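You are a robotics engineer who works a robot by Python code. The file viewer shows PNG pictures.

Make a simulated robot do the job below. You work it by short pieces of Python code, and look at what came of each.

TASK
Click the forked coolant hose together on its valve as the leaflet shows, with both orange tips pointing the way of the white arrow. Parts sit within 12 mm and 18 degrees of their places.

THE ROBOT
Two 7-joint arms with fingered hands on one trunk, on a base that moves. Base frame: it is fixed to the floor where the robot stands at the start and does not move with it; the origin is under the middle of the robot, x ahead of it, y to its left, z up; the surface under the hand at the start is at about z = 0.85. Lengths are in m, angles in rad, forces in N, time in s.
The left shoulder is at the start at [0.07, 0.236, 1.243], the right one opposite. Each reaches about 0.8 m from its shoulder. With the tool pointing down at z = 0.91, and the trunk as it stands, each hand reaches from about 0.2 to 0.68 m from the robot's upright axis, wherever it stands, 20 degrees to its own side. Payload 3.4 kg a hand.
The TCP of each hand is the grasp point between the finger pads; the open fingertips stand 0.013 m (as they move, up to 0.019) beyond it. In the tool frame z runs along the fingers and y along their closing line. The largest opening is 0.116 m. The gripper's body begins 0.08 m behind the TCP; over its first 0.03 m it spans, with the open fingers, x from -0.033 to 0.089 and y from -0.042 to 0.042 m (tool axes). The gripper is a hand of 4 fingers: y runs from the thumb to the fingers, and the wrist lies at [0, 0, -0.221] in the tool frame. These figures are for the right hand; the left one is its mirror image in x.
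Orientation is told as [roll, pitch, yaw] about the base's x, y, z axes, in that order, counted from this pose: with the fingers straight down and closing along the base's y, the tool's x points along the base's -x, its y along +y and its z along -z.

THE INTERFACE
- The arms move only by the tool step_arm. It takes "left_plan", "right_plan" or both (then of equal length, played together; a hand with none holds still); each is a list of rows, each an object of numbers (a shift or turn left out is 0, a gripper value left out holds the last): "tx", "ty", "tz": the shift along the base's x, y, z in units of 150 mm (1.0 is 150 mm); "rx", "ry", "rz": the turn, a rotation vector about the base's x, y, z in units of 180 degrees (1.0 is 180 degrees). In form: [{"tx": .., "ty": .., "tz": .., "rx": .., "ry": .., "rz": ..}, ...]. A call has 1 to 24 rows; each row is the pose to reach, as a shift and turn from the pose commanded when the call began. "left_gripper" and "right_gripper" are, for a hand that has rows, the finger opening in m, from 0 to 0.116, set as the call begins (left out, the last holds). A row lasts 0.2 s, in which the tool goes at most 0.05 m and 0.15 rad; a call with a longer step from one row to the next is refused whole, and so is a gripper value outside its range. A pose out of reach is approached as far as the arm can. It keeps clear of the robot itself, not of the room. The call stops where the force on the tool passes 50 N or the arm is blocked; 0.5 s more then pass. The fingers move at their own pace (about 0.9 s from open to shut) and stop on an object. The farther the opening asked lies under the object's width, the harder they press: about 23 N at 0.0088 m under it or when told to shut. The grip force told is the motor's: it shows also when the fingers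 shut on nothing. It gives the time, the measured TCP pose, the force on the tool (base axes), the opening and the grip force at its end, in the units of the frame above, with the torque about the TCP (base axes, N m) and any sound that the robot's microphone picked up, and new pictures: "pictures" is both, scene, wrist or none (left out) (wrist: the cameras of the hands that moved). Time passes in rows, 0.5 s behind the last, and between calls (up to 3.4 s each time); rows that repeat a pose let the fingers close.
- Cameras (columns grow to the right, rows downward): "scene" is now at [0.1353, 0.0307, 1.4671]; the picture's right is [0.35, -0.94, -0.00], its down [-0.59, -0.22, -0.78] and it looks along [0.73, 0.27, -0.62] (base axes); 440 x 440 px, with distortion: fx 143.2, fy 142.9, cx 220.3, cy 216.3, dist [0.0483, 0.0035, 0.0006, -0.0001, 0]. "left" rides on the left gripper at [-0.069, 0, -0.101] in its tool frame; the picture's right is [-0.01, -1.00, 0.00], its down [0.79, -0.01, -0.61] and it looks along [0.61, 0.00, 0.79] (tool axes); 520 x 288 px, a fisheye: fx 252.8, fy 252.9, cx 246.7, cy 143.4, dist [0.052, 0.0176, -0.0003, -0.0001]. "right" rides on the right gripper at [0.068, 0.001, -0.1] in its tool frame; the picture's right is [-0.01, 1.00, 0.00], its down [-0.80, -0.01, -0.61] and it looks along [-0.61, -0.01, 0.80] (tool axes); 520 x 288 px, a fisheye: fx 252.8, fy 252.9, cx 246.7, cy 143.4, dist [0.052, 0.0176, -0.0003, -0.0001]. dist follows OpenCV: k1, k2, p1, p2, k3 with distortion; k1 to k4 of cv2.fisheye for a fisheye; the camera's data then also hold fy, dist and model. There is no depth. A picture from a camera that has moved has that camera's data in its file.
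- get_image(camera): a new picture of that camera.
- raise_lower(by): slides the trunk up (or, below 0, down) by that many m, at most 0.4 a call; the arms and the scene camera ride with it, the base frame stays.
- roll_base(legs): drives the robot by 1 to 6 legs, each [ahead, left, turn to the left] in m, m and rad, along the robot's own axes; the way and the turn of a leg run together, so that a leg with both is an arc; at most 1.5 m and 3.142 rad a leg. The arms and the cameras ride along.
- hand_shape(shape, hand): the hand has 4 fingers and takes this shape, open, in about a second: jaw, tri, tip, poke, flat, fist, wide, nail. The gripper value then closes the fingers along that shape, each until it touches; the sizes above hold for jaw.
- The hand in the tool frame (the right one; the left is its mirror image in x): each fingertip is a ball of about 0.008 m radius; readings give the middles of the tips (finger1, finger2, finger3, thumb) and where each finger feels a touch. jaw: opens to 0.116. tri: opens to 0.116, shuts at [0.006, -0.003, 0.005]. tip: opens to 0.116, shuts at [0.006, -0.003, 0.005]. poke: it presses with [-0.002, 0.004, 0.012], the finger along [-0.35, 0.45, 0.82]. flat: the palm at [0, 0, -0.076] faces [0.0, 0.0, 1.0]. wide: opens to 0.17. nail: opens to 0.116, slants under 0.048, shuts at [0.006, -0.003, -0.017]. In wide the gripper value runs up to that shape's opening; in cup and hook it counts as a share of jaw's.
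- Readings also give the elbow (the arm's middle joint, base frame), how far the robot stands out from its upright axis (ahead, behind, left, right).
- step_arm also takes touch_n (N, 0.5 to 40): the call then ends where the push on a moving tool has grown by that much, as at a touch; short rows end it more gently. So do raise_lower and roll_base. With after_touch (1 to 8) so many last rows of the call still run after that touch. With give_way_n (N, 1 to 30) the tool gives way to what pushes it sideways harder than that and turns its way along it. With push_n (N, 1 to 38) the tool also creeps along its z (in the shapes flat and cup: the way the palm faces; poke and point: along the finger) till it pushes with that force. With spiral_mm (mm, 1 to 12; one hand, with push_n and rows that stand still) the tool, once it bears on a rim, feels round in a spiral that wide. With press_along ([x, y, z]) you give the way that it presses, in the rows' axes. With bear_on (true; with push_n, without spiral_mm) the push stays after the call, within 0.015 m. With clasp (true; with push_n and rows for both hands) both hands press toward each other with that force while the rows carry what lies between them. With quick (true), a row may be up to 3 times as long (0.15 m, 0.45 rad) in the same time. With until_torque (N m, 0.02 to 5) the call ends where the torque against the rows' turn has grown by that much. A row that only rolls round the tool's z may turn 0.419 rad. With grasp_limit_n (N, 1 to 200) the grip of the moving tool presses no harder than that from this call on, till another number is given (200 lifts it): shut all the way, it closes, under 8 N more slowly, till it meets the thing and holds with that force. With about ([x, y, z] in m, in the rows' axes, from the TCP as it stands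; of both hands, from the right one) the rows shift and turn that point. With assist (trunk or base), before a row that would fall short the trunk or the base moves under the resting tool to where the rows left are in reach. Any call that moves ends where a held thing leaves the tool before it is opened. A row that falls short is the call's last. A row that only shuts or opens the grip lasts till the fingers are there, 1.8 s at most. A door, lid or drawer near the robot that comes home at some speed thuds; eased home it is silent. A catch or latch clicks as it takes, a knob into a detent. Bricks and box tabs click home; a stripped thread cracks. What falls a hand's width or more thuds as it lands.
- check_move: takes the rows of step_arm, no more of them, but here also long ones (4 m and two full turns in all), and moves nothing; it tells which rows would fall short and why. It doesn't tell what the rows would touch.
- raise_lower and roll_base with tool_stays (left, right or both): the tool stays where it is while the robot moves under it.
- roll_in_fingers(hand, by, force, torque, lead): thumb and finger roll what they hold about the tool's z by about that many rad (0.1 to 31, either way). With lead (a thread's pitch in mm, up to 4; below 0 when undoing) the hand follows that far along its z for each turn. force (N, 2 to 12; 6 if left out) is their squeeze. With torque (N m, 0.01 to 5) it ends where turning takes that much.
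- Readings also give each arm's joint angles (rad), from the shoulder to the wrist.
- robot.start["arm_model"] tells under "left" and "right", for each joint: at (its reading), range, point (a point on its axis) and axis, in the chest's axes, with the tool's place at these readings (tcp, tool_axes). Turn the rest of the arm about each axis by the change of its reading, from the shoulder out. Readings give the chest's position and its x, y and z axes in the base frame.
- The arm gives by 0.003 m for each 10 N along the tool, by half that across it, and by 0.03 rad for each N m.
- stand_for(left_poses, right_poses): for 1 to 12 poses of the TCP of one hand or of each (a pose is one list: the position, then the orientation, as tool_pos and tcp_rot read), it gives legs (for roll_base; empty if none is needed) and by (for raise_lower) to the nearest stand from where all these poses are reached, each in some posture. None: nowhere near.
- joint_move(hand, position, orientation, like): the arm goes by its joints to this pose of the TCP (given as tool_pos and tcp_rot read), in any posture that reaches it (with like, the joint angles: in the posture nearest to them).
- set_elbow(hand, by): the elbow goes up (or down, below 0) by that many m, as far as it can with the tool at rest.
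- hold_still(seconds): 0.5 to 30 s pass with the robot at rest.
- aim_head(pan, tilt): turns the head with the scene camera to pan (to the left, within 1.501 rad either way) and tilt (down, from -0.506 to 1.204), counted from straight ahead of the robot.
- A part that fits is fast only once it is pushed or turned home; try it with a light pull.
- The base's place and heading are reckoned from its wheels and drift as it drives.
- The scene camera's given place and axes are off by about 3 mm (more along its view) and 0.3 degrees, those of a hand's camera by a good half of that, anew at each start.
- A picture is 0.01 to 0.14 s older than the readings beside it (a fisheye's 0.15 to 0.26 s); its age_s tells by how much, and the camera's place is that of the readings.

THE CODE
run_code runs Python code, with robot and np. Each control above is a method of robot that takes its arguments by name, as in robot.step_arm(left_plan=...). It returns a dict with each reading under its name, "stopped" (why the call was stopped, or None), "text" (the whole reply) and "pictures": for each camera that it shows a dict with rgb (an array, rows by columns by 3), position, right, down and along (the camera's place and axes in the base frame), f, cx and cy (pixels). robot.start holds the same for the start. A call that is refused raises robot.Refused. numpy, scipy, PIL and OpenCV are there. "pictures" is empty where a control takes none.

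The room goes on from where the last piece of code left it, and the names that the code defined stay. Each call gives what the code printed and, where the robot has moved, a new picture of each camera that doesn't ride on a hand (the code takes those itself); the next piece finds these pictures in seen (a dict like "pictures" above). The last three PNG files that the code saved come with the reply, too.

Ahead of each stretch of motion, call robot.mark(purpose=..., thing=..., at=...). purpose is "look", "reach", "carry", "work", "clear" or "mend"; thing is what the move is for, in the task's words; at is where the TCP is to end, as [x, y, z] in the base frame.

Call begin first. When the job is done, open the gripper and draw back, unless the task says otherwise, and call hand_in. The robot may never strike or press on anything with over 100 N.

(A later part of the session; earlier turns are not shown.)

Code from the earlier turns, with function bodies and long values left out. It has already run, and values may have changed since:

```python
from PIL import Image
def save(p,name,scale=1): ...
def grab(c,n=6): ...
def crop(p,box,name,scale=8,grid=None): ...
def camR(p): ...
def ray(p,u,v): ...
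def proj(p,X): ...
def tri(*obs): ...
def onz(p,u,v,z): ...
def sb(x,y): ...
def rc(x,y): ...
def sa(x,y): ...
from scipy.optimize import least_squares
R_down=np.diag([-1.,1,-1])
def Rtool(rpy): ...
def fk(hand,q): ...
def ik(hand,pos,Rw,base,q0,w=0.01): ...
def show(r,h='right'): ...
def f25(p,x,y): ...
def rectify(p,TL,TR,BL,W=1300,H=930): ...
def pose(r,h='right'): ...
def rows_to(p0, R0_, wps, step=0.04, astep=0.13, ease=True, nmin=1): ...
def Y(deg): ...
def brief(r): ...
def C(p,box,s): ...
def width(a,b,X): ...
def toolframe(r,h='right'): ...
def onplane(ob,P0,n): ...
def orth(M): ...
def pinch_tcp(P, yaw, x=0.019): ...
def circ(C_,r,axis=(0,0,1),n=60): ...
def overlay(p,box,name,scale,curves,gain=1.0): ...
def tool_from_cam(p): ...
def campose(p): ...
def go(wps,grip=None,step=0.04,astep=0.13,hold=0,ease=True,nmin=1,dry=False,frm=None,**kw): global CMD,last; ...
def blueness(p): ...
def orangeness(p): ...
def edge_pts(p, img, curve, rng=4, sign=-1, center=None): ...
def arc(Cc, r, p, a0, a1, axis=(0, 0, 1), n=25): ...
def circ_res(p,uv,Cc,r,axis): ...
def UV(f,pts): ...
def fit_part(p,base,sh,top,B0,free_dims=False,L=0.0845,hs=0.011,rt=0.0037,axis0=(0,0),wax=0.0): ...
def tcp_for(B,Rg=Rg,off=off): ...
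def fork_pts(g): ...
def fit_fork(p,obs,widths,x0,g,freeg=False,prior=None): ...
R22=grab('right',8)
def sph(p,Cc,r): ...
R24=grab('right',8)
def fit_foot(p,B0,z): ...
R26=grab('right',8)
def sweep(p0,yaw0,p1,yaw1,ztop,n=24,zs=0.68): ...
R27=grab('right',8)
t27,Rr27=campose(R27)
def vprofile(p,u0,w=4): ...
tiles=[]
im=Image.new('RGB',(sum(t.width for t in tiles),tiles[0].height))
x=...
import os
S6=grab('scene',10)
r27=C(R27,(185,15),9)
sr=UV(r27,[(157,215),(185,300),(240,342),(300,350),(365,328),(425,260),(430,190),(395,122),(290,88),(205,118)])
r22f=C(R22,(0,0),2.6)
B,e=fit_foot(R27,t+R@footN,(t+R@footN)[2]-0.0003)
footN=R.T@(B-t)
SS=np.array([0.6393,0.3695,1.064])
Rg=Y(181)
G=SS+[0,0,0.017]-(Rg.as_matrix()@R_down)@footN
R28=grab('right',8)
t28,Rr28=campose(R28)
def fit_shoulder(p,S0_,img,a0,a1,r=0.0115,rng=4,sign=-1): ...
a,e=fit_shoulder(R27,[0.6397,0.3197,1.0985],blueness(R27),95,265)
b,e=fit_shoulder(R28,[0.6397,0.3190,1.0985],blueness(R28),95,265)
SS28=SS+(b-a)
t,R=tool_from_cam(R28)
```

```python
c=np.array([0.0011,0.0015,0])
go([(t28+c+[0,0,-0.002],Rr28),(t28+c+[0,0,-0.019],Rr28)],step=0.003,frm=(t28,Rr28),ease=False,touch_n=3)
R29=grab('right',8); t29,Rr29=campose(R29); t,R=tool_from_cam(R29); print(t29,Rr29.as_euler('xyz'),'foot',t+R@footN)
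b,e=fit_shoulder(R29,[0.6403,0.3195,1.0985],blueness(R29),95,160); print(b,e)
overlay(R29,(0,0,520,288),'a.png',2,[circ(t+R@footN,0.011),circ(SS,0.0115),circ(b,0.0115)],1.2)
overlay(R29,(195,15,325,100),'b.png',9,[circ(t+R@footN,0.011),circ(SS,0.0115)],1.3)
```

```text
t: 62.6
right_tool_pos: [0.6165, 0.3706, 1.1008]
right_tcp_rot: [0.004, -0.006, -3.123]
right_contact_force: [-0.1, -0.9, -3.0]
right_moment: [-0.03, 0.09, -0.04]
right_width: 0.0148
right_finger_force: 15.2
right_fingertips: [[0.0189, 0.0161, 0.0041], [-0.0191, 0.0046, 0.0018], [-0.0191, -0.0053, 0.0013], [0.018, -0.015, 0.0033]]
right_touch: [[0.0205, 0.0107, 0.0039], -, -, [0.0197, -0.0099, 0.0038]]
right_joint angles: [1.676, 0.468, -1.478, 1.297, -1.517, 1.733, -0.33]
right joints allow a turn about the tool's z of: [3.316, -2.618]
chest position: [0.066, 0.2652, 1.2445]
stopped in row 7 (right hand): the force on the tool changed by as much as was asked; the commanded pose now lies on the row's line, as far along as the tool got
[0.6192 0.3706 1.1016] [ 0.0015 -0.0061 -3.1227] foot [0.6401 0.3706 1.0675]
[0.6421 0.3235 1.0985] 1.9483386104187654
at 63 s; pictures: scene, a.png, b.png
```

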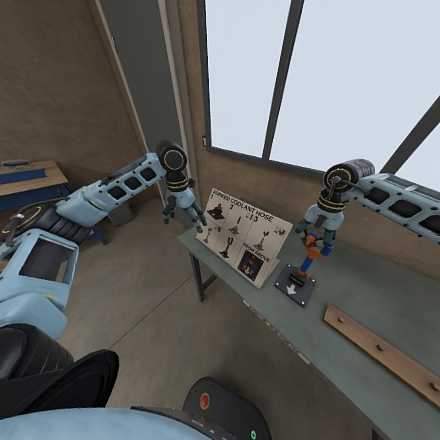

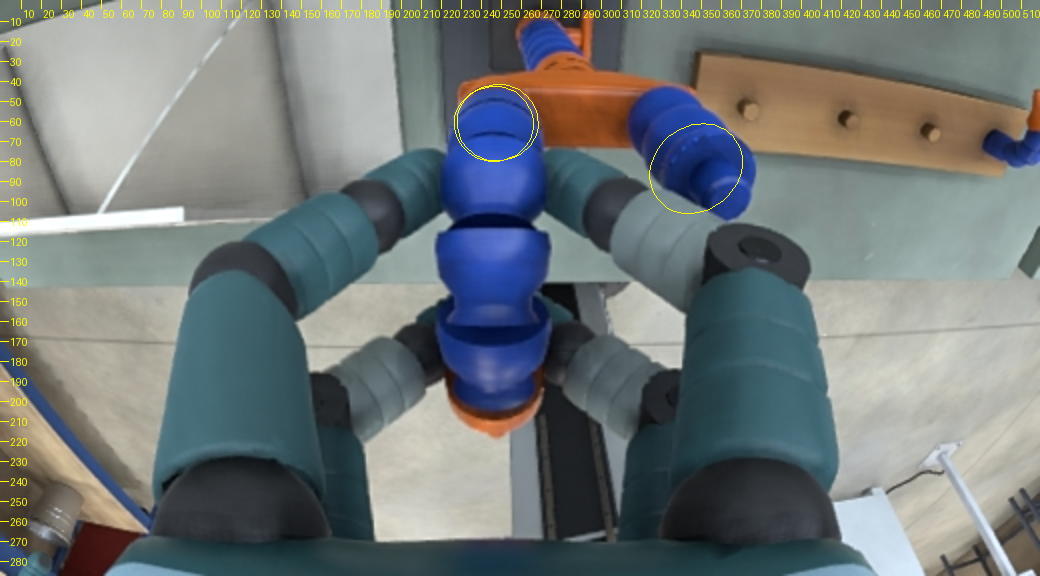

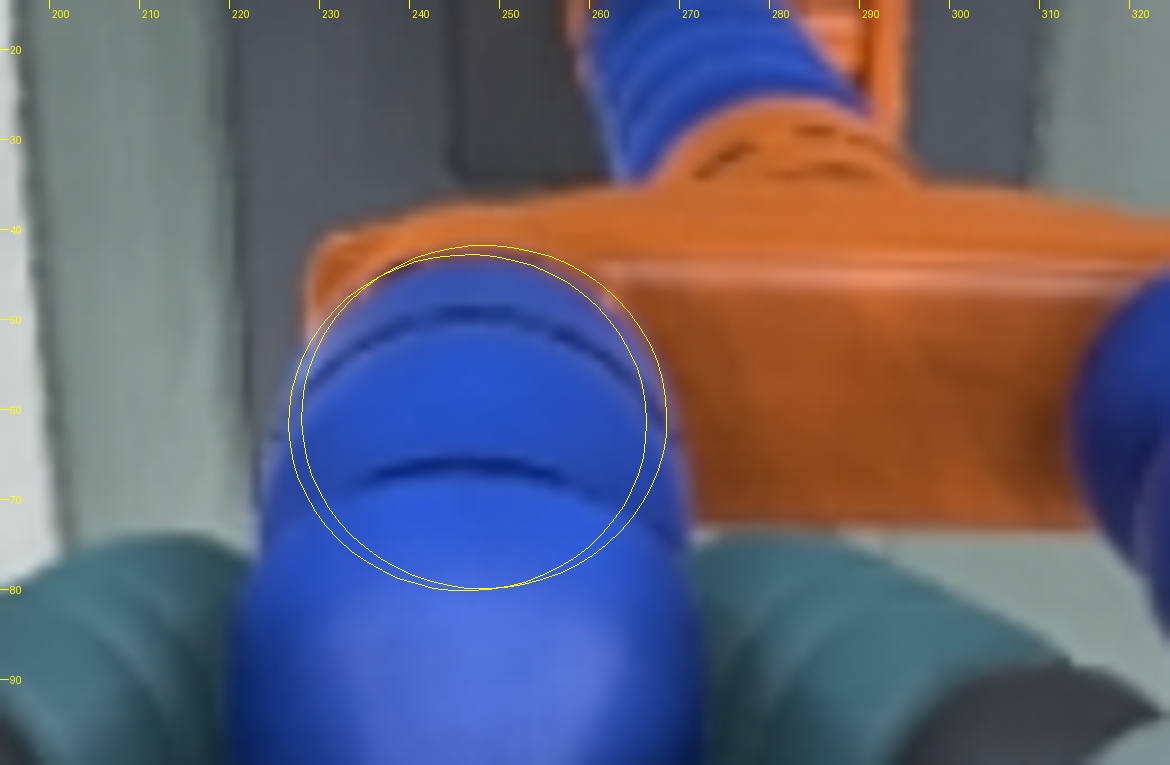

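```python
robot.mark(purpose='work',thing='first nozzle piece, press onto the short fork arm',at=[0.6168,0.3703,1.097])
row=dict(ty=-0.0003/0.15)
last=robot.step_arm(right_plan=[row]*6,push_n=14,press_along=[0,0,-1]); brief(last)
R30=grab('right',6); t30,Rr30=campose(R30); t,R=tool_from_cam(R30); print(t30,Rr30.as_euler('xyz'),'foot',t+R@footN)
overlay(R30,(0,0,520,288),'a.png',2,[circ(t+R@footN,0.011)],1.2)
overlay(R30,(195,15,325,100),'b.png',9,[circ(t+R@footN,0.011)],1.3)
```

```text
t: 64.0
right_tool_pos: [0.617, 0.3696, 1.0945]
right_tcp_rot: [0.002, 0.005, -3.122]
right_contact_force: [-0.9, -1.5, 11.5]
right_mean force: [-0.43, -0.8, 7.41]
right_moment: [-0.01, -0.23, -0.01]
right_width: 0.0155
right_finger_force: 23.1
right_fingertips: [[0.0189, 0.0149, 0.0036], [-0.0187, 0.0051, -0.0001], [-0.0194, -0.0047, 0.0004], [0.0188, -0.0145, 0.0039]]
right_touch: [[0.0204, 0.0114, 0.0039], -, -, [0.0192, -0.0107, 0.0045]]
right_joint angles: [1.662, 0.475, -1.484, 1.311, -1.531, 1.712, -0.328]
right joints allow a turn about the tool's z of: [3.316, -2.618]
chest position: [0.0627, 0.2647, 1.2449]
heard: snap
[0.6174 0.3698 1.0935] [-0.0016  0.0034 -3.1217] foot [0.6387 0.37   1.0596]
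at 64 s; pictures: scene, a.png, b.png
```

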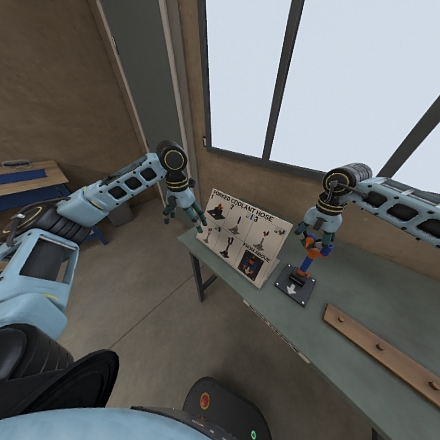

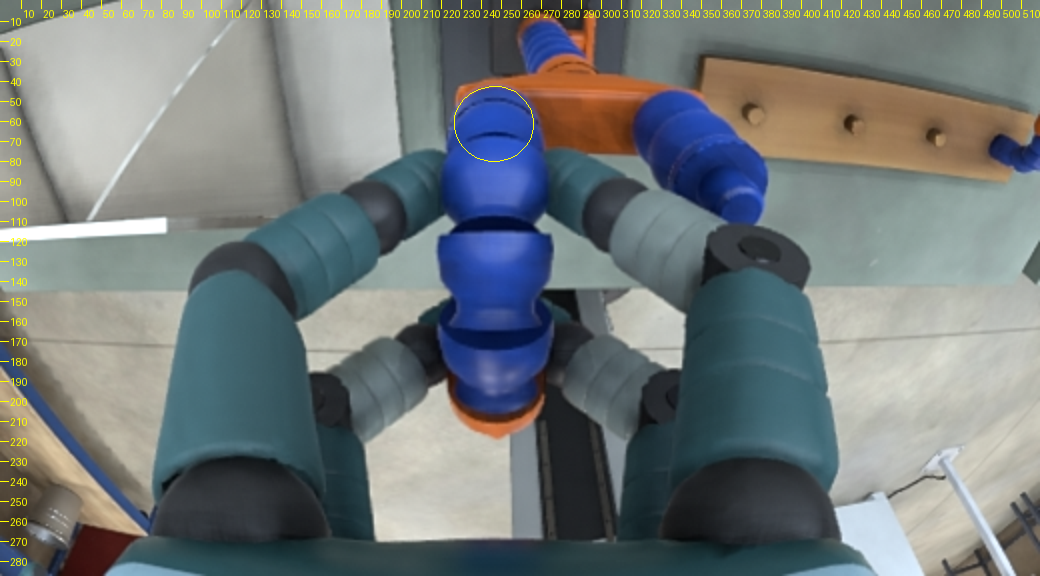

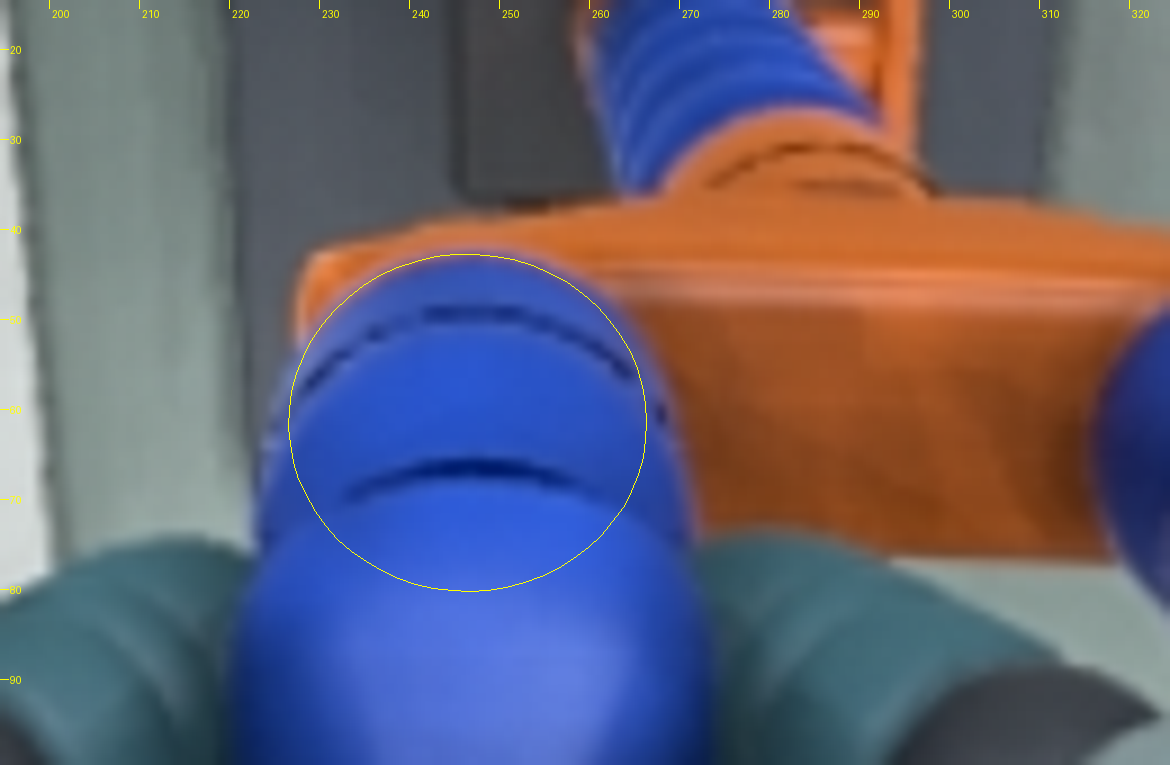

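```python
robot.mark(purpose='work',thing='first nozzle piece, light pull test',at=[0.617,0.3696,1.097])
last=robot.step_arm(right_plan=[dict(tz=z/0.15) for z in (0.003,0.0055,0.0075,0.0092)]); brief(last)
R31=grab('right',4); t31,Rr31=campose(R31); t,R=tool_from_cam(R31); print(t31,Rr31.as_euler('xyz'),'foot',t+R@footN)
overlay(R31,(195,15,325,100),'b.png',7,[circ(t+R@footN,0.011)],1.3)
```

```text
t: 65.1
right_tool_pos: [0.6171, 0.3689, 1.0958]
right_tcp_rot: [0.002, -0.006, -3.122]
right_contact_force: [-1.5, -0.2, -4.8]
right_moment: [0.02, 0.14, -0.01]
right_width: 0.0157
right_finger_force: 23.3
right_fingertips: [[0.0189, 0.0149, 0.0036], [-0.0187, 0.0051, -0.0001], [-0.0194, -0.0047, 0.0004], [0.0188, -0.0154, 0.004]]
right_touch: [[0.02, 0.0106, 0.0039], -, -, [0.019, -0.0101, 0.0036]]
right_joint angles: [1.665, 0.473, -1.48, 1.304, -1.522, 1.723, -0.33]
right joints allow a turn about the tool's z of: [3.316, -2.618]
chest position: [0.0651, 0.2643, 1.2456]
[0.6182 0.3698 1.095 ] [ 0.0006 -0.006  -3.1242] foot [0.6391 0.3698 1.0609]
at 65 s; pictures: scene, b.png
```

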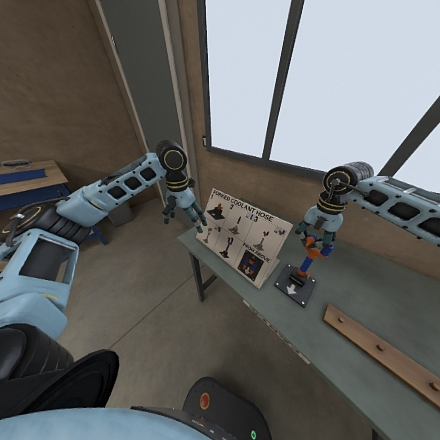

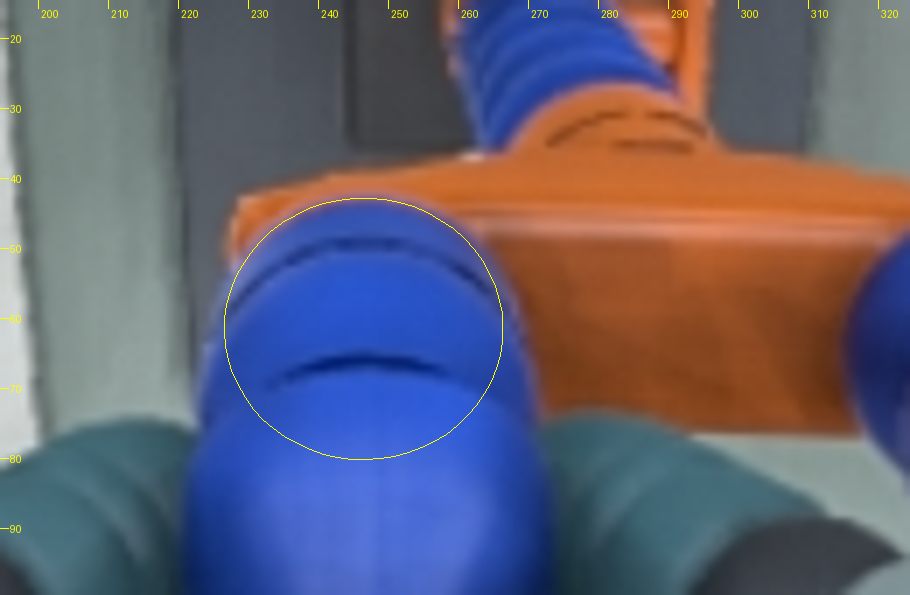

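```python
robot.mark(purpose='clear',thing='first nozzle piece',at=[0.617,0.369,1.157])
p0=np.array([0.6182,0.3698,1.0975])
rows=[dict(tz=-0.002/0.15)]*4+rows_to(p0,Y(181),[(p0+[0,0,0.06],Y(181))],step=0.02)
last=robot.step_arm(right_plan=rows,right_gripper=0.032); brief(last)
R32=grab('right',8); t32,Rr32=campose(R32); print(t32,Rr32.as_euler('xyz'))
crop(R32,(0,0,520,288),'a.png',2.6,20)
NR=np.array([0.5935,-0.0807,0.8645]); yawR=26.3
Tn=pinch_tcp((NR[0],NR[1],0.955),yawR)
def sweep_dn(p0,yaw0,p1,yaw1,n):
    rows=[];pts=[]
    for i in range(1,n+1):
        s=i/n; sm=s*s*(3-2*s); xy=p0[:2]+(np.array(p1[:2])-p0[:2])*sm
        u=np.clip((s-0.33)/0.67,0,1); z=p0[2]+(p1[2]-p0[2])*u*u*(3-2*u)
        d=(np.r_[xy,z]-p0)/0.15
        rows.append(dict(tx=float(d[0]),ty=float(d[1]),tz=float(d[2]),rz=float((yaw1-yaw0)*s/180))); pts.append(np.r_[xy,z,yaw0+(yaw1-yaw0)*s])
    return rows,np.array(pts)
rows,pts=sweep_dn(t32,181,Tn,yawR,20); print(pts[::2]); print(robot.check_move(right_plan=rows)['text'])
```

```text
t: 67.4
right_tool_pos: [0.617, 0.3696, 1.1567]
right_tcp_rot: [0.002, -0.004, -3.12]
right_contact_force: [0.8, 0.3, -0.1]
right_moment: [0.0, 0.01, -0.02]
right_width: 0.0338
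right_finger_force: 0.0
right_fingertips: [[0.0186, 0.0241, 0.0039], [-0.0184, 0.0235, 0.004], [-0.0192, -0.0234, 0.0052], [0.019, -0.0243, 0.0036]]
right_joint angles: [1.765, 0.428, -1.435, 1.218, -1.475, 1.833, -0.354]
right joints allow a turn about the tool's z of: [3.316, -2.618]
chest position: [0.0648, 0.2645, 1.2458]
[0.6178 0.3701 1.1567] [-0.0009 -0.0051 -3.1212]
[[  0.6177   0.3669   1.1567 173.265 ]
 [  0.6173   0.3432   1.1567 157.795 ]
 [  0.6167   0.301    1.1567 142.325 ]
 [  0.6157   0.2455   1.1562 126.855 ]
 [  0.6147   0.182    1.1401 111.385 ]
 [  0.6136   0.1158   1.107   95.915 ]
 [  0.6126   0.0524   1.065   80.445 ]
 [  0.6117  -0.0032   1.0217  64.975 ]
 [  0.611   -0.0454   0.9852  49.505 ]
 [  0.6106  -0.0691   0.9631  34.035 ]]
every row is in reach
right fingertips at the last pose, as now bent (base frame): [[0.582, -0.06, 0.957], [0.616, -0.043, 0.957], [0.637, -0.086, 0.955], [0.603, -0.103, 0.956]]
at 67 s; pictures: scene, a.png
```

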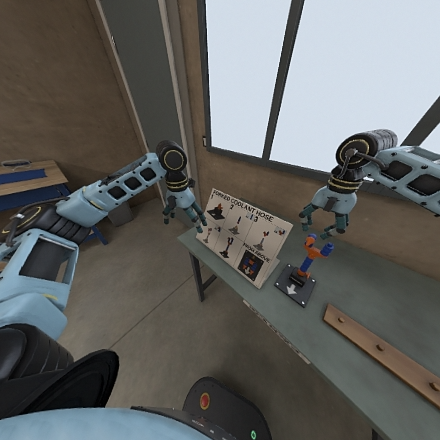

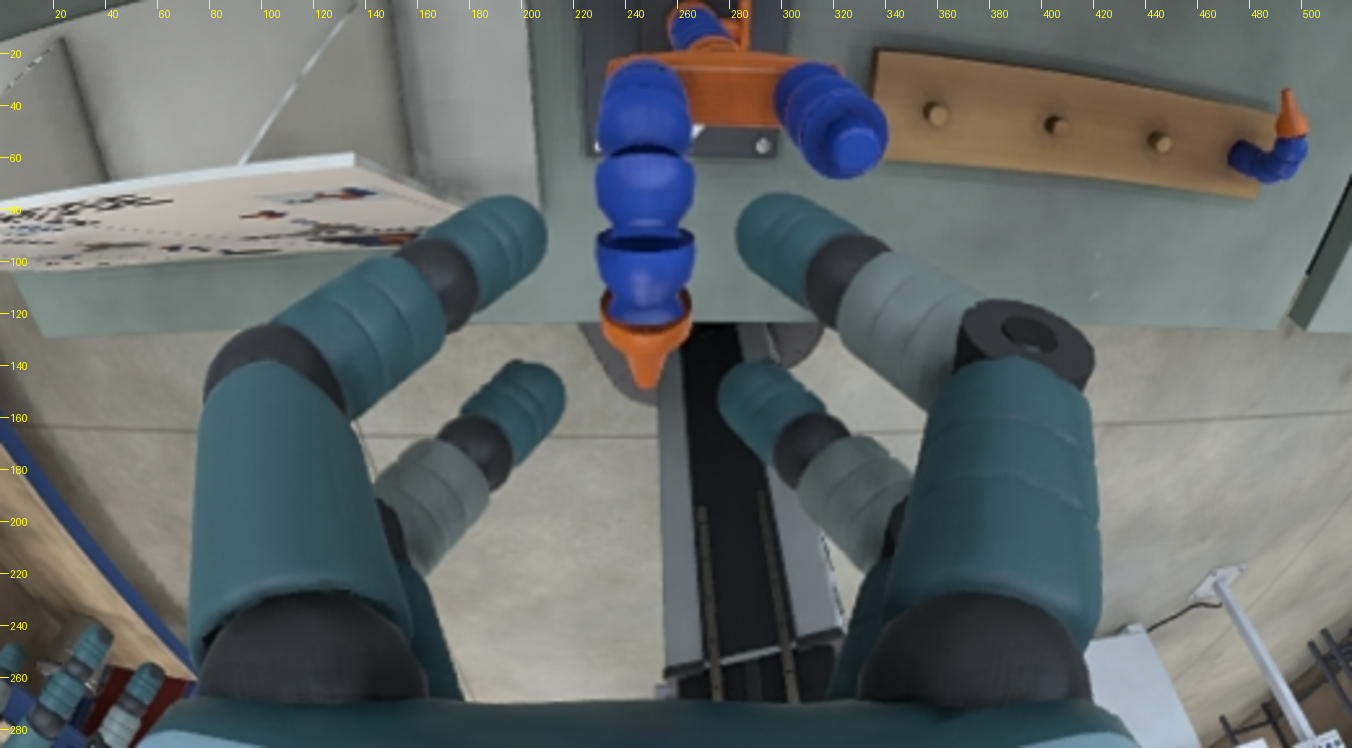

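```python
robot.mark(purpose='reach',thing='second nozzle piece',at=[float(Tn[0]),float(Tn[1]),0.898])
last=robot.step_arm(right_plan=rows,right_gripper=0.040); brief(last)
R33=grab('right',8); t33,Rr33=campose(R33); print(t33,Rr33.as_euler('xyz'))
NRc,e=fit_foot(R33,NR,0.8645); print(NRc,e)
overlay(R33,(0,0,520,288),'a.png',2,[circ(NRc,0.011)],1.2)
overlay(R33,(210,20,290,160),'b.png',7,[circ(NRc,0.011),np.array([NRc+Y(yawR).apply([0.067,0,0.049])])],1.3)
```

```text
t: 72.6
right_tool_pos: [0.6081, -0.0742, 0.9593]
right_tcp_rot: [0.006, -0.002, 0.462]
right_contact_force: [-0.4, -0.4, 0.0]
right_moment: [-0.02, 0.02, 0.02]
right_width: 0.0412
right_finger_force: 0.0
right_fingertips: [[0.0188, 0.028, 0.0043], [-0.019, 0.0278, 0.0038], [-0.0191, -0.0286, 0.0045], [0.0185, -0.028, 0.0037]]
right_joint angles: [1.391, 1.71, -1.592, 1.735, -1.574, 1.367, 1.553]
right joints allow a turn about the tool's z of: [1.396, -4.538]
chest position: [0.0647, 0.2642, 1.2407]
[ 0.6093 -0.0752  0.9594] [ 0.0038 -0.0021  0.462 ]
[ 0.5948 -0.0818  0.8645] 0.12963819978041283
at 73 s; pictures: scene, a.png, b.png
```

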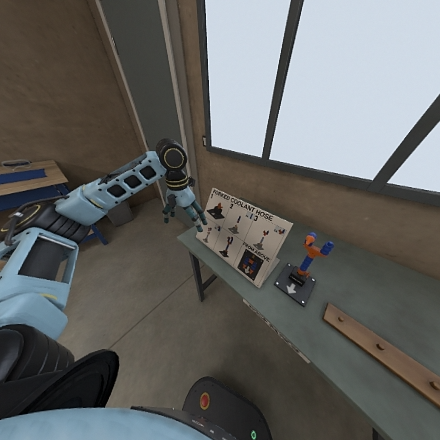

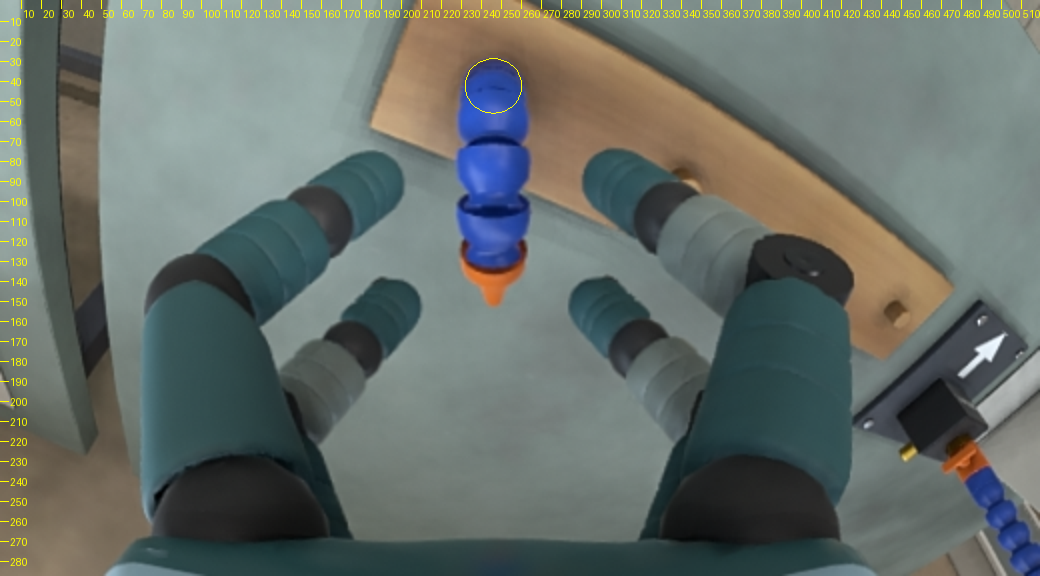

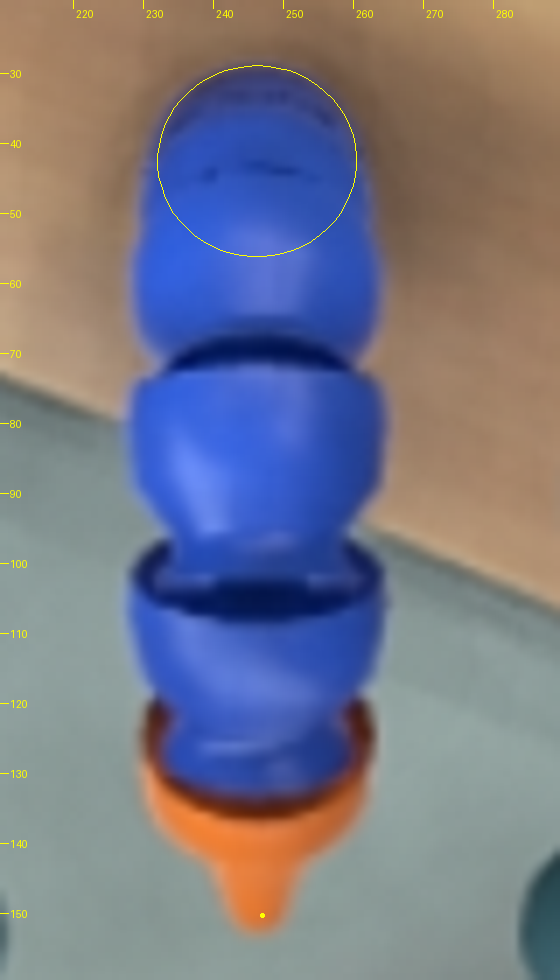

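```python
Rw=Y(26.1)
Tn=NRc-(Rw.as_matrix()@R_down)@np.array([0.0188,0.0,0.0335]); print(Tn)
go([(Tn+[0,0,0.04],Rw),(Tn,Rw)],step=0.022,frm=(t33,Y(26.4)))
R34=grab('right',8); t34,Rr34=campose(R34); print(t34,Rr34.as_euler('xyz'))
B,e=fit_foot(R34,NRc,0.8645); t,R=tool_from_cam(R34); print(B,e,R.T@(B-t))
overlay(R34,(120,0,400,288),'a.png',3.5,[circ(B,0.011)],1.3)
```

```text
[ 0.6117 -0.0735  0.898 ]
t: 73.9
right_tool_pos: [0.6115, -0.0718, 0.8974]
right_tcp_rot: [0.006, 0.0, 0.462]
right_contact_force: [-0.2, 0.6, 0.1]
right_moment: [0.02, 0.02, 0.02]
right_width: 0.0412
right_finger_force: 0.0
right_fingertips: [[0.0188, 0.028, 0.0043], [-0.019, 0.0278, 0.0038], [-0.0191, -0.0286, 0.0045], [0.0185, -0.028, 0.0037]]
right_joint angles: [1.288, 1.63, -1.674, 1.658, -1.583, 1.183, 1.557]
right joints allow a turn about the tool's z of: [1.396, -4.538]
chest position: [0.0647, 0.2643, 1.2407]
[ 0.6127 -0.0721  0.8975] [0.0049 0.     0.4606]
[ 0.5946 -0.0833  0.8645] 0.2126367155852379 [ 0.0212 -0.0021  0.033 ]
at 74 s; pictures: scene, a.png
```

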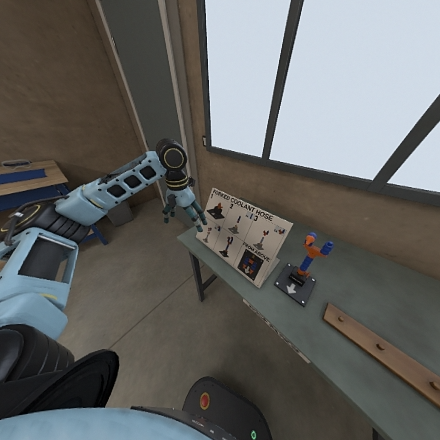

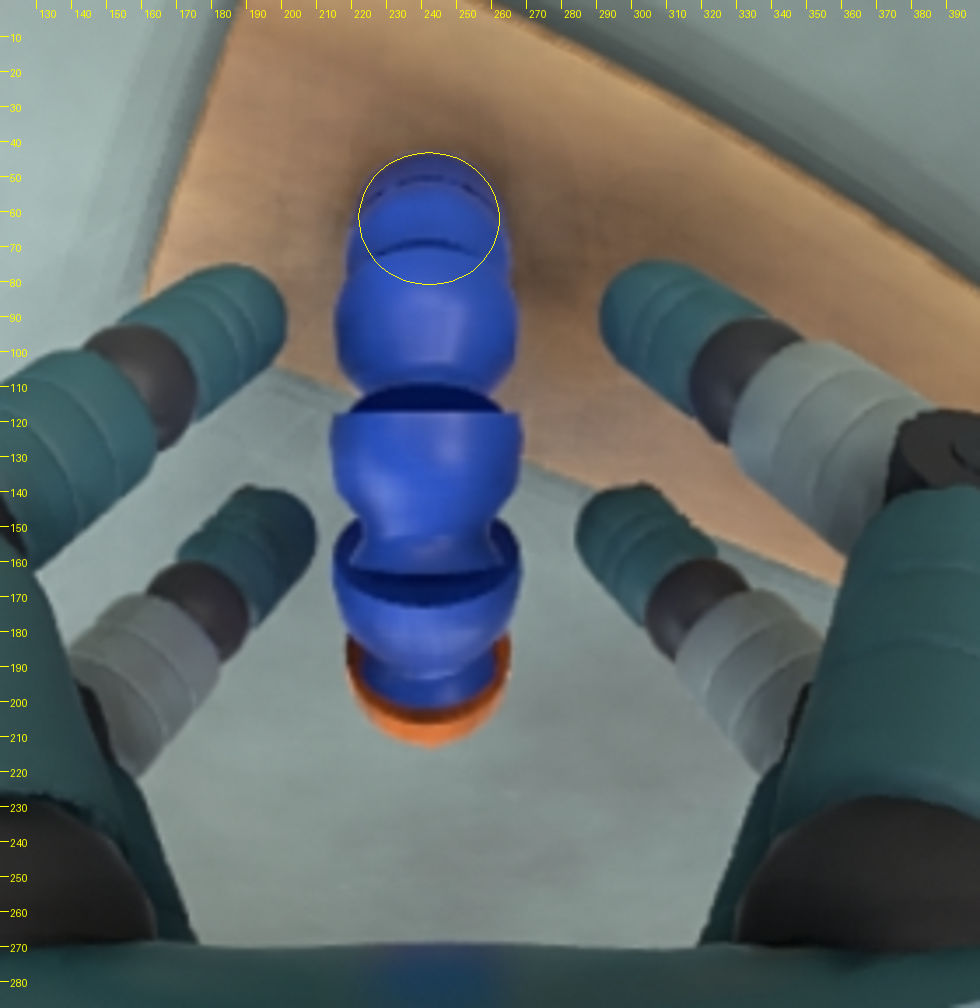

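```python
d=R@np.array([0.0026,-0.002,0.0]); d[2]=0
row=dict(tx=d[0]/.15,ty=d[1]/.15)
last=robot.step_arm(right_plan=[row]*5,right_gripper=0.0); brief(last)
if last['right_finger_force']<8:
    last=robot.hold_still(seconds=0.5); brief(last)
R35=grab('right',8); t35,Rr35=campose(R35); print(t35,Rr35.as_euler('xyz'))
B,e=fit_foot(R35,NRc,0.8645); t,R=tool_from_cam(R35); footM=R.T@(B-t); print(B,e,footM)
overlay(R35,(120,0,400,288),'a.png',3.5,[circ(B,0.011)],1.3)
```

```text
t: 75.4
right_tool_pos: [0.6107, -0.0742, 0.8997]
right_tcp_rot: [0.006, -0.002, 0.462]
right_contact_force: [0.3, 0.5, 0.3]
right_mean force: [-0.18, -0.19, 0.17]
right_moment: [0.01, 0.03, -0.01]
right_width: 0.0168
right_finger_force: 3.0
right_fingertips: [[0.019, 0.0197, 0.0038], [-0.0188, 0.0119, 0.0041], [-0.0193, -0.0088, 0.0049], [0.0188, -0.0189, 0.0043]]
right_joint angles: [1.288, 1.639, -1.672, 1.662, -1.581, 1.185, 1.552]
right joints allow a turn about the tool's z of: [1.396, -4.538]
chest position: [0.0646, 0.2642, 1.2407]
t: 75.9
right_tool_pos: [0.6106, -0.0743, 0.8999]
right_tcp_rot: [0.006, -0.002, 0.462]
right_contact_force: [0.5, -0.2, 1.4]
right_mean force: [0.06, 0.04, 0.38]
right_moment: [0.01, 0.02, -0.04]
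right_width: 0.0113
right_finger_force: 6.7
right_fingertips: [[0.019, 0.0184, 0.0055], [-0.0189, 0.0086, 0.0052], [-0.0194, -0.0059, 0.0055], [0.0189, -0.0184, 0.0051]]
right_touch: [[0.0166, 0.011, 0.0059], -, -, [0.017, -0.0106, 0.0056]]
right_joint angles: [1.288, 1.639, -1.672, 1.662, -1.581, 1.185, 1.552]
chest position: [0.0645, 0.2642, 1.2408]
[ 0.6113 -0.0749  0.9003] [ 0.0041 -0.0019  0.4607]
[ 0.5953 -0.0832  0.8645] 0.22973704172716058 [ 0.0181 -0.0005  0.0358]
at 76 s; pictures: scene, a.png
```

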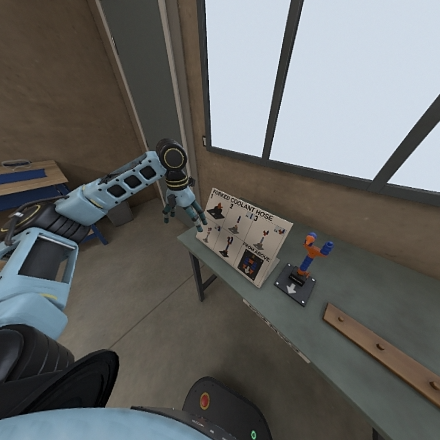

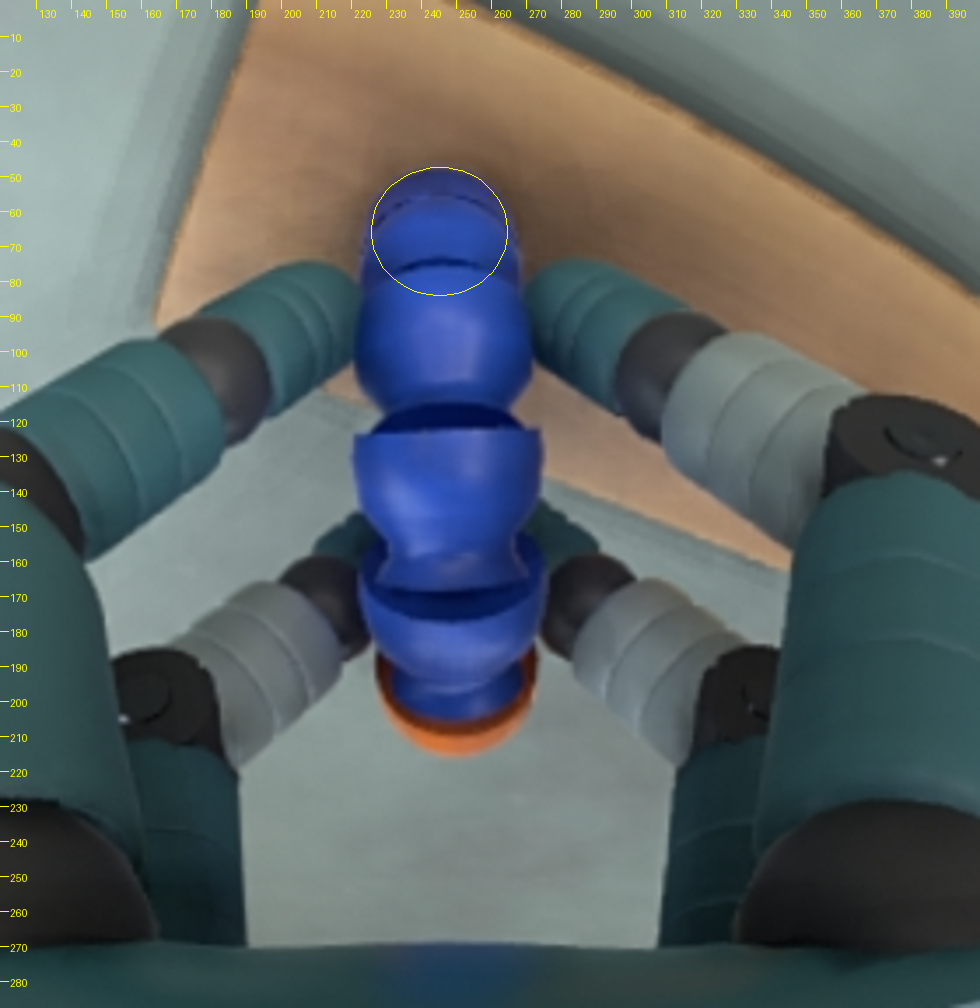

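```python
last=robot.hold_still(seconds=0.5); brief(last)
R35=grab('right',8); t35,Rr35=campose(R35); print(t35,Rr35.as_euler('xyz'))
B,e=fit_foot(R35,NRc,0.8645); t,R=tool_from_cam(R35); footM=R.T@(B-t); print(B,e,footM)
overlay(R35,(120,0,400,288),'a.png',3.5,[circ(B,0.011)],1.3)
```

```text
t: 76.4
right_tool_pos: [0.6103, -0.0746, 0.8994]
right_tcp_rot: [0.006, 0.0, 0.462]
right_contact_force: [-1.6, -0.8, 0.3]
right_mean force: [-0.64, -0.23, 0.42]
right_moment: [0.01, 0.01, 0.01]
right_width: 0.0119
right_finger_force: 23.2
right_fingertips: [[0.0187, 0.016, 0.0036], [-0.019, 0.0059, 0.0035], [-0.0188, -0.0042, 0.004], [0.0187, -0.0148, 0.0027]]
right_touch: [[0.0169, 0.0107, 0.0046], [-0.0186, 0.0116, -0.0146], [-0.0185, -0.0085, -0.0137], [0.0178, -0.0105, 0.0036]]
right_joint angles: [1.288, 1.639, -1.672, 1.662, -1.581, 1.183, 1.552]
chest position: [0.0645, 0.2639, 1.2407]
[ 0.6112 -0.0742  0.899 ] [ 0.0039 -0.0016  0.462 ]
[ 0.5951 -0.0823  0.8645] 0.23059700490952134 [ 0.0181 -0.0003  0.0345]
at 76 s; pictures: scene, a.png
```

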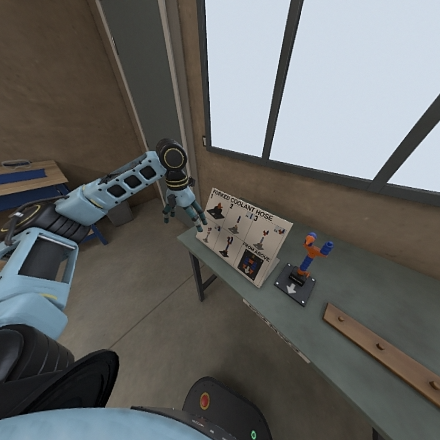

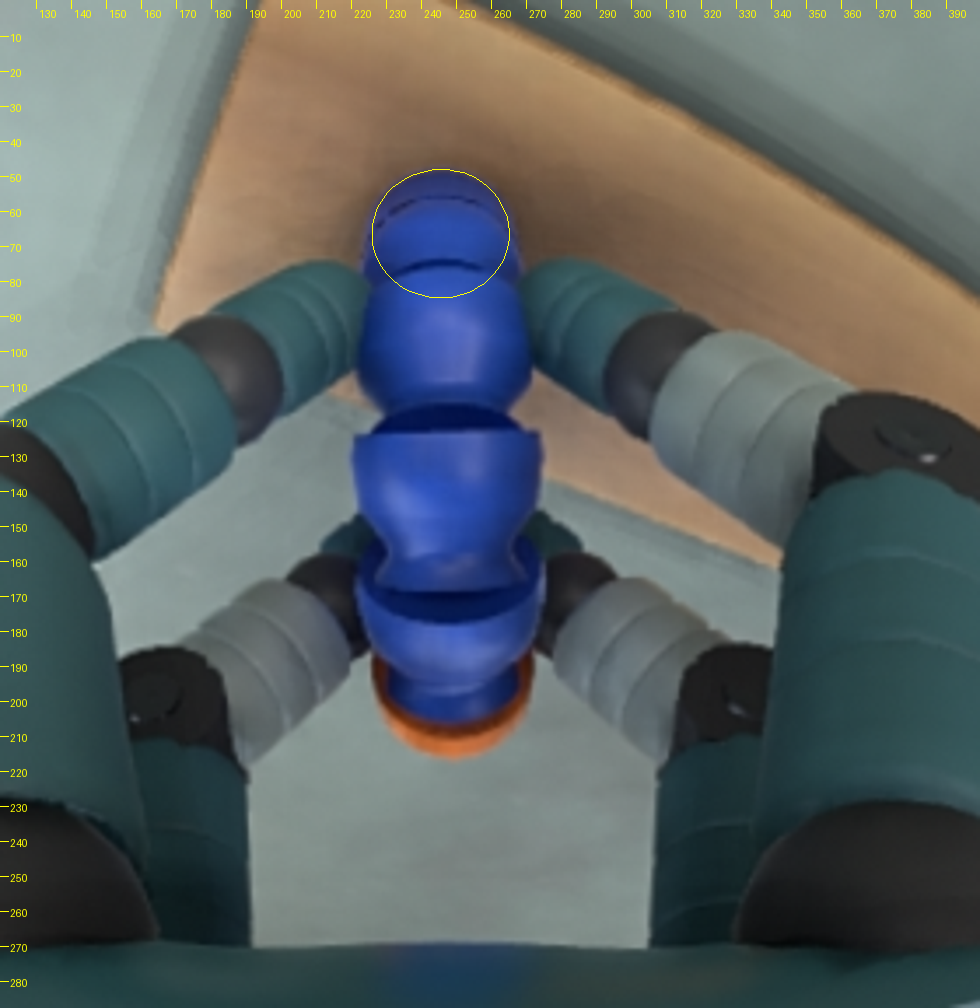

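```python
robot.mark(purpose='carry',thing='second nozzle piece',at=[0.621,0.3195,1.13])
p0=t35.copy(); CMD=(p0,Y(26.3))
go([(p0+[0,0,0.035],Y(26.3))],step=0.012)
R36=grab('right',8); t36,Rr36=campose(R36); print(t36,Rr36.as_euler('xyz'))
def tiles(ps,name):
    ts=[crop(dict(p_,rgb=p_['rgb']*1.4),(210,35,285,230),name,5.5,10) for p_ in ps]
    im=Image.new('RGB',(sum(t.width for t in ts),ts[0].height)); x=0
    for t_ in ts: im.paste(t_,(x,0)); x+=t_.width
    im.save(name)
tiles([R35,R36],'a.png')
H2=np.array([0.6215,0.297,1.165])
rows,pts=sweep(t36,26.4,H2,181,1.168,n=21,zs=0.72); print(pts[::2]); print(robot.check_move(right_plan=rows)['text'])
```

```text
t: 77.7
right_tool_pos: [0.6107, -0.0758, 0.9339]
right_tcp_rot: [0.006, -0.002, 0.462]
right_contact_force: [-0.2, 0.3, -0.9]
right_moment: [-0.01, 0.0, 0.01]
right_width: 0.0118
right_finger_force: 23.3
right_fingertips: [[0.0187, 0.016, 0.0036], [-0.019, 0.0059, 0.0035], [-0.0188, -0.0042, 0.004], [0.0187, -0.0148, 0.0027]]
right_touch: [[0.017, 0.0103, 0.0048], [-0.0187, 0.0108, -0.0141], [-0.0174, -0.0091, -0.0142], [0.0179, -0.0106, 0.0034]]
right_joint angles: [1.321, 1.682, -1.602, 1.705, -1.576, 1.286, 1.552]
right joints allow a turn about the tool's z of: [1.396, -4.538]
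chest position: [0.0646, 0.2643, 1.2407]
[ 0.6101 -0.0746  0.9343] [ 0.0025 -0.0019  0.4618]
[[  0.6102  -0.0721   0.9507  33.7619]
 [  0.6107  -0.054    0.9881  48.4857]
 [  0.6117  -0.0214   1.0287  63.2095]
 [  0.613    0.0217   1.0694  77.9333]
 [  0.6146   0.0717   1.1069  92.6571]
 [  0.6162   0.1245   1.138  107.381 ]
 [  0.6178   0.1763   1.1595 122.1048]
 [  0.6192   0.2233   1.168  136.8286]
 [  0.6204   0.2617   1.1673 151.5524]
 [  0.6212   0.2875   1.1658 166.2762]
 [  0.6215   0.297    1.165  181.    ]]
every row is in reach
right fingertips at the last pose, as now bent (base frame): [[0.641, 0.281, 1.161], [0.603, 0.291, 1.161], [0.603, 0.301, 1.161], [0.641, 0.312, 1.162]]
at 78 s; pictures: scene, a.png
```

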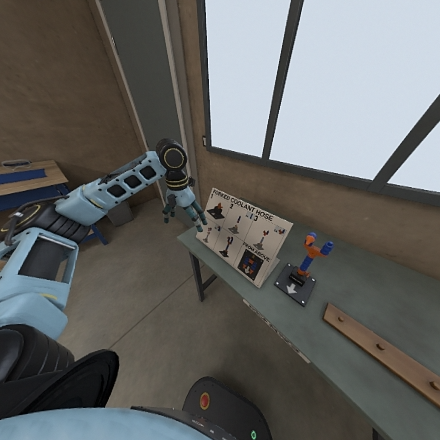

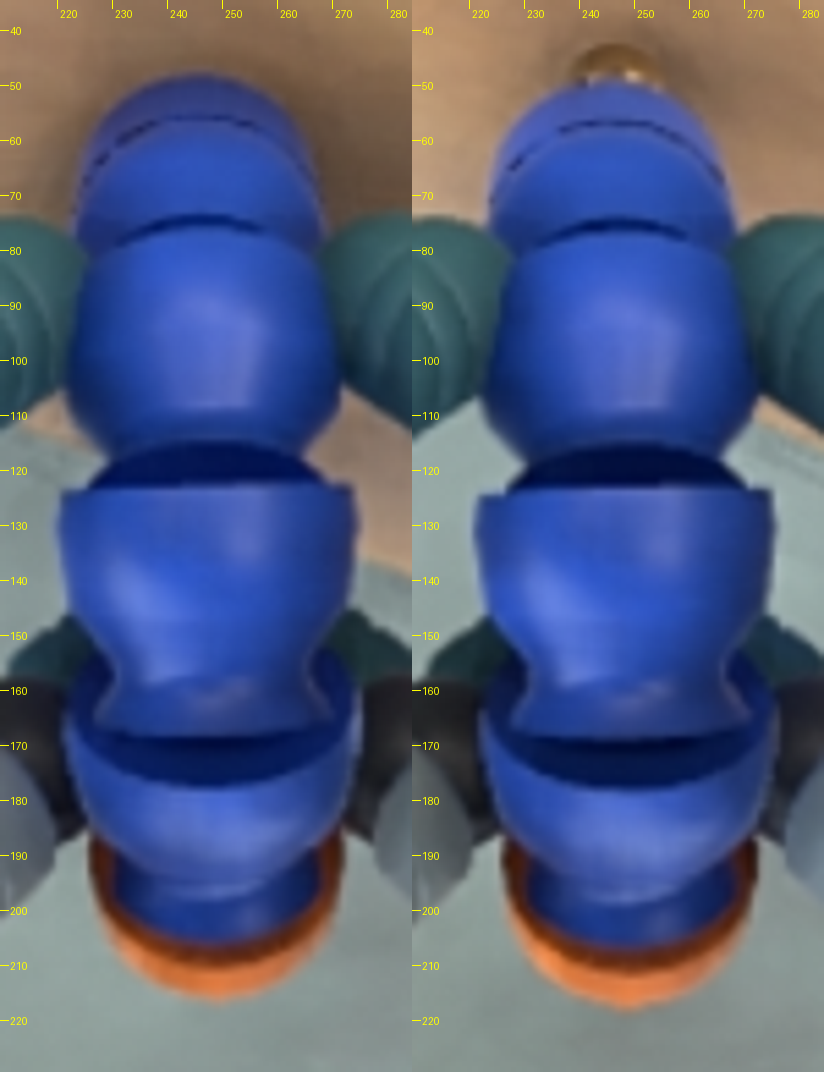

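```python
last=robot.step_arm(right_plan=rows); brief(last)
R37=grab('right',8); t37,Rr37=campose(R37); print(t37,Rr37.as_euler('xyz'))
t,R=tool_from_cam(R37)
B,e=fit_foot(R37,t+R@footM,(t+R@footM)[2]); footM=R.T@(B-t); print(B,e,footM)
SLz=1.0965
SLc,e=fit_shoulder(R37,[0.6395,0.3196,SLz],blueness(R37),100,230); print(SLc,e)
overlay(R37,(0,0,520,288),'a.png',2,[circ(B,0.011),circ(SLc,0.0115)],1.2)
overlay(R37,(170,15,290,100),'b.png',9,[circ(B,0.011),circ(SLc,0.0115),circ(SLc+[0,0,0.0108],0.0042)],1.4)
```

```text
t: 83.0
right_tool_pos: [0.6219, 0.2968, 1.1645]
right_tcp_rot: [0.001, -0.002, -3.131]
right_contact_force: [0.1, -0.5, -0.4]
right_moment: [0.03, 0.0, 0.01]
right_width: 0.0116
right_finger_force: 23.2
right_fingertips: [[0.0197, 0.015, 0.0042], [-0.019, 0.0059, 0.0035], [-0.0188, -0.0042, 0.004], [0.0177, -0.0153, 0.0035]]
right_touch: [[0.0173, 0.0098, 0.004], [-0.0182, 0.0095, -0.0144], [-0.0177, -0.0086, -0.0155], [0.018, -0.0104, 0.0044]]
right_joint angles: [1.806, 0.667, -1.454, 1.417, -1.422, 1.855, -0.377]
right joints allow a turn about the tool's z of: [3.316, -2.618]
chest position: [0.0653, 0.265, 1.2411]
[0.6223 0.2995 1.166 ] [-0.0015 -0.0009 -3.1332]
[0.6383 0.3005 1.1315] 0.19450734943753994 [ 0.016  -0.0009  0.0345]
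[0.6377 0.3208 1.0965] 0.9301142722862259
at 83 s; pictures: scene, a.png, b.png
```

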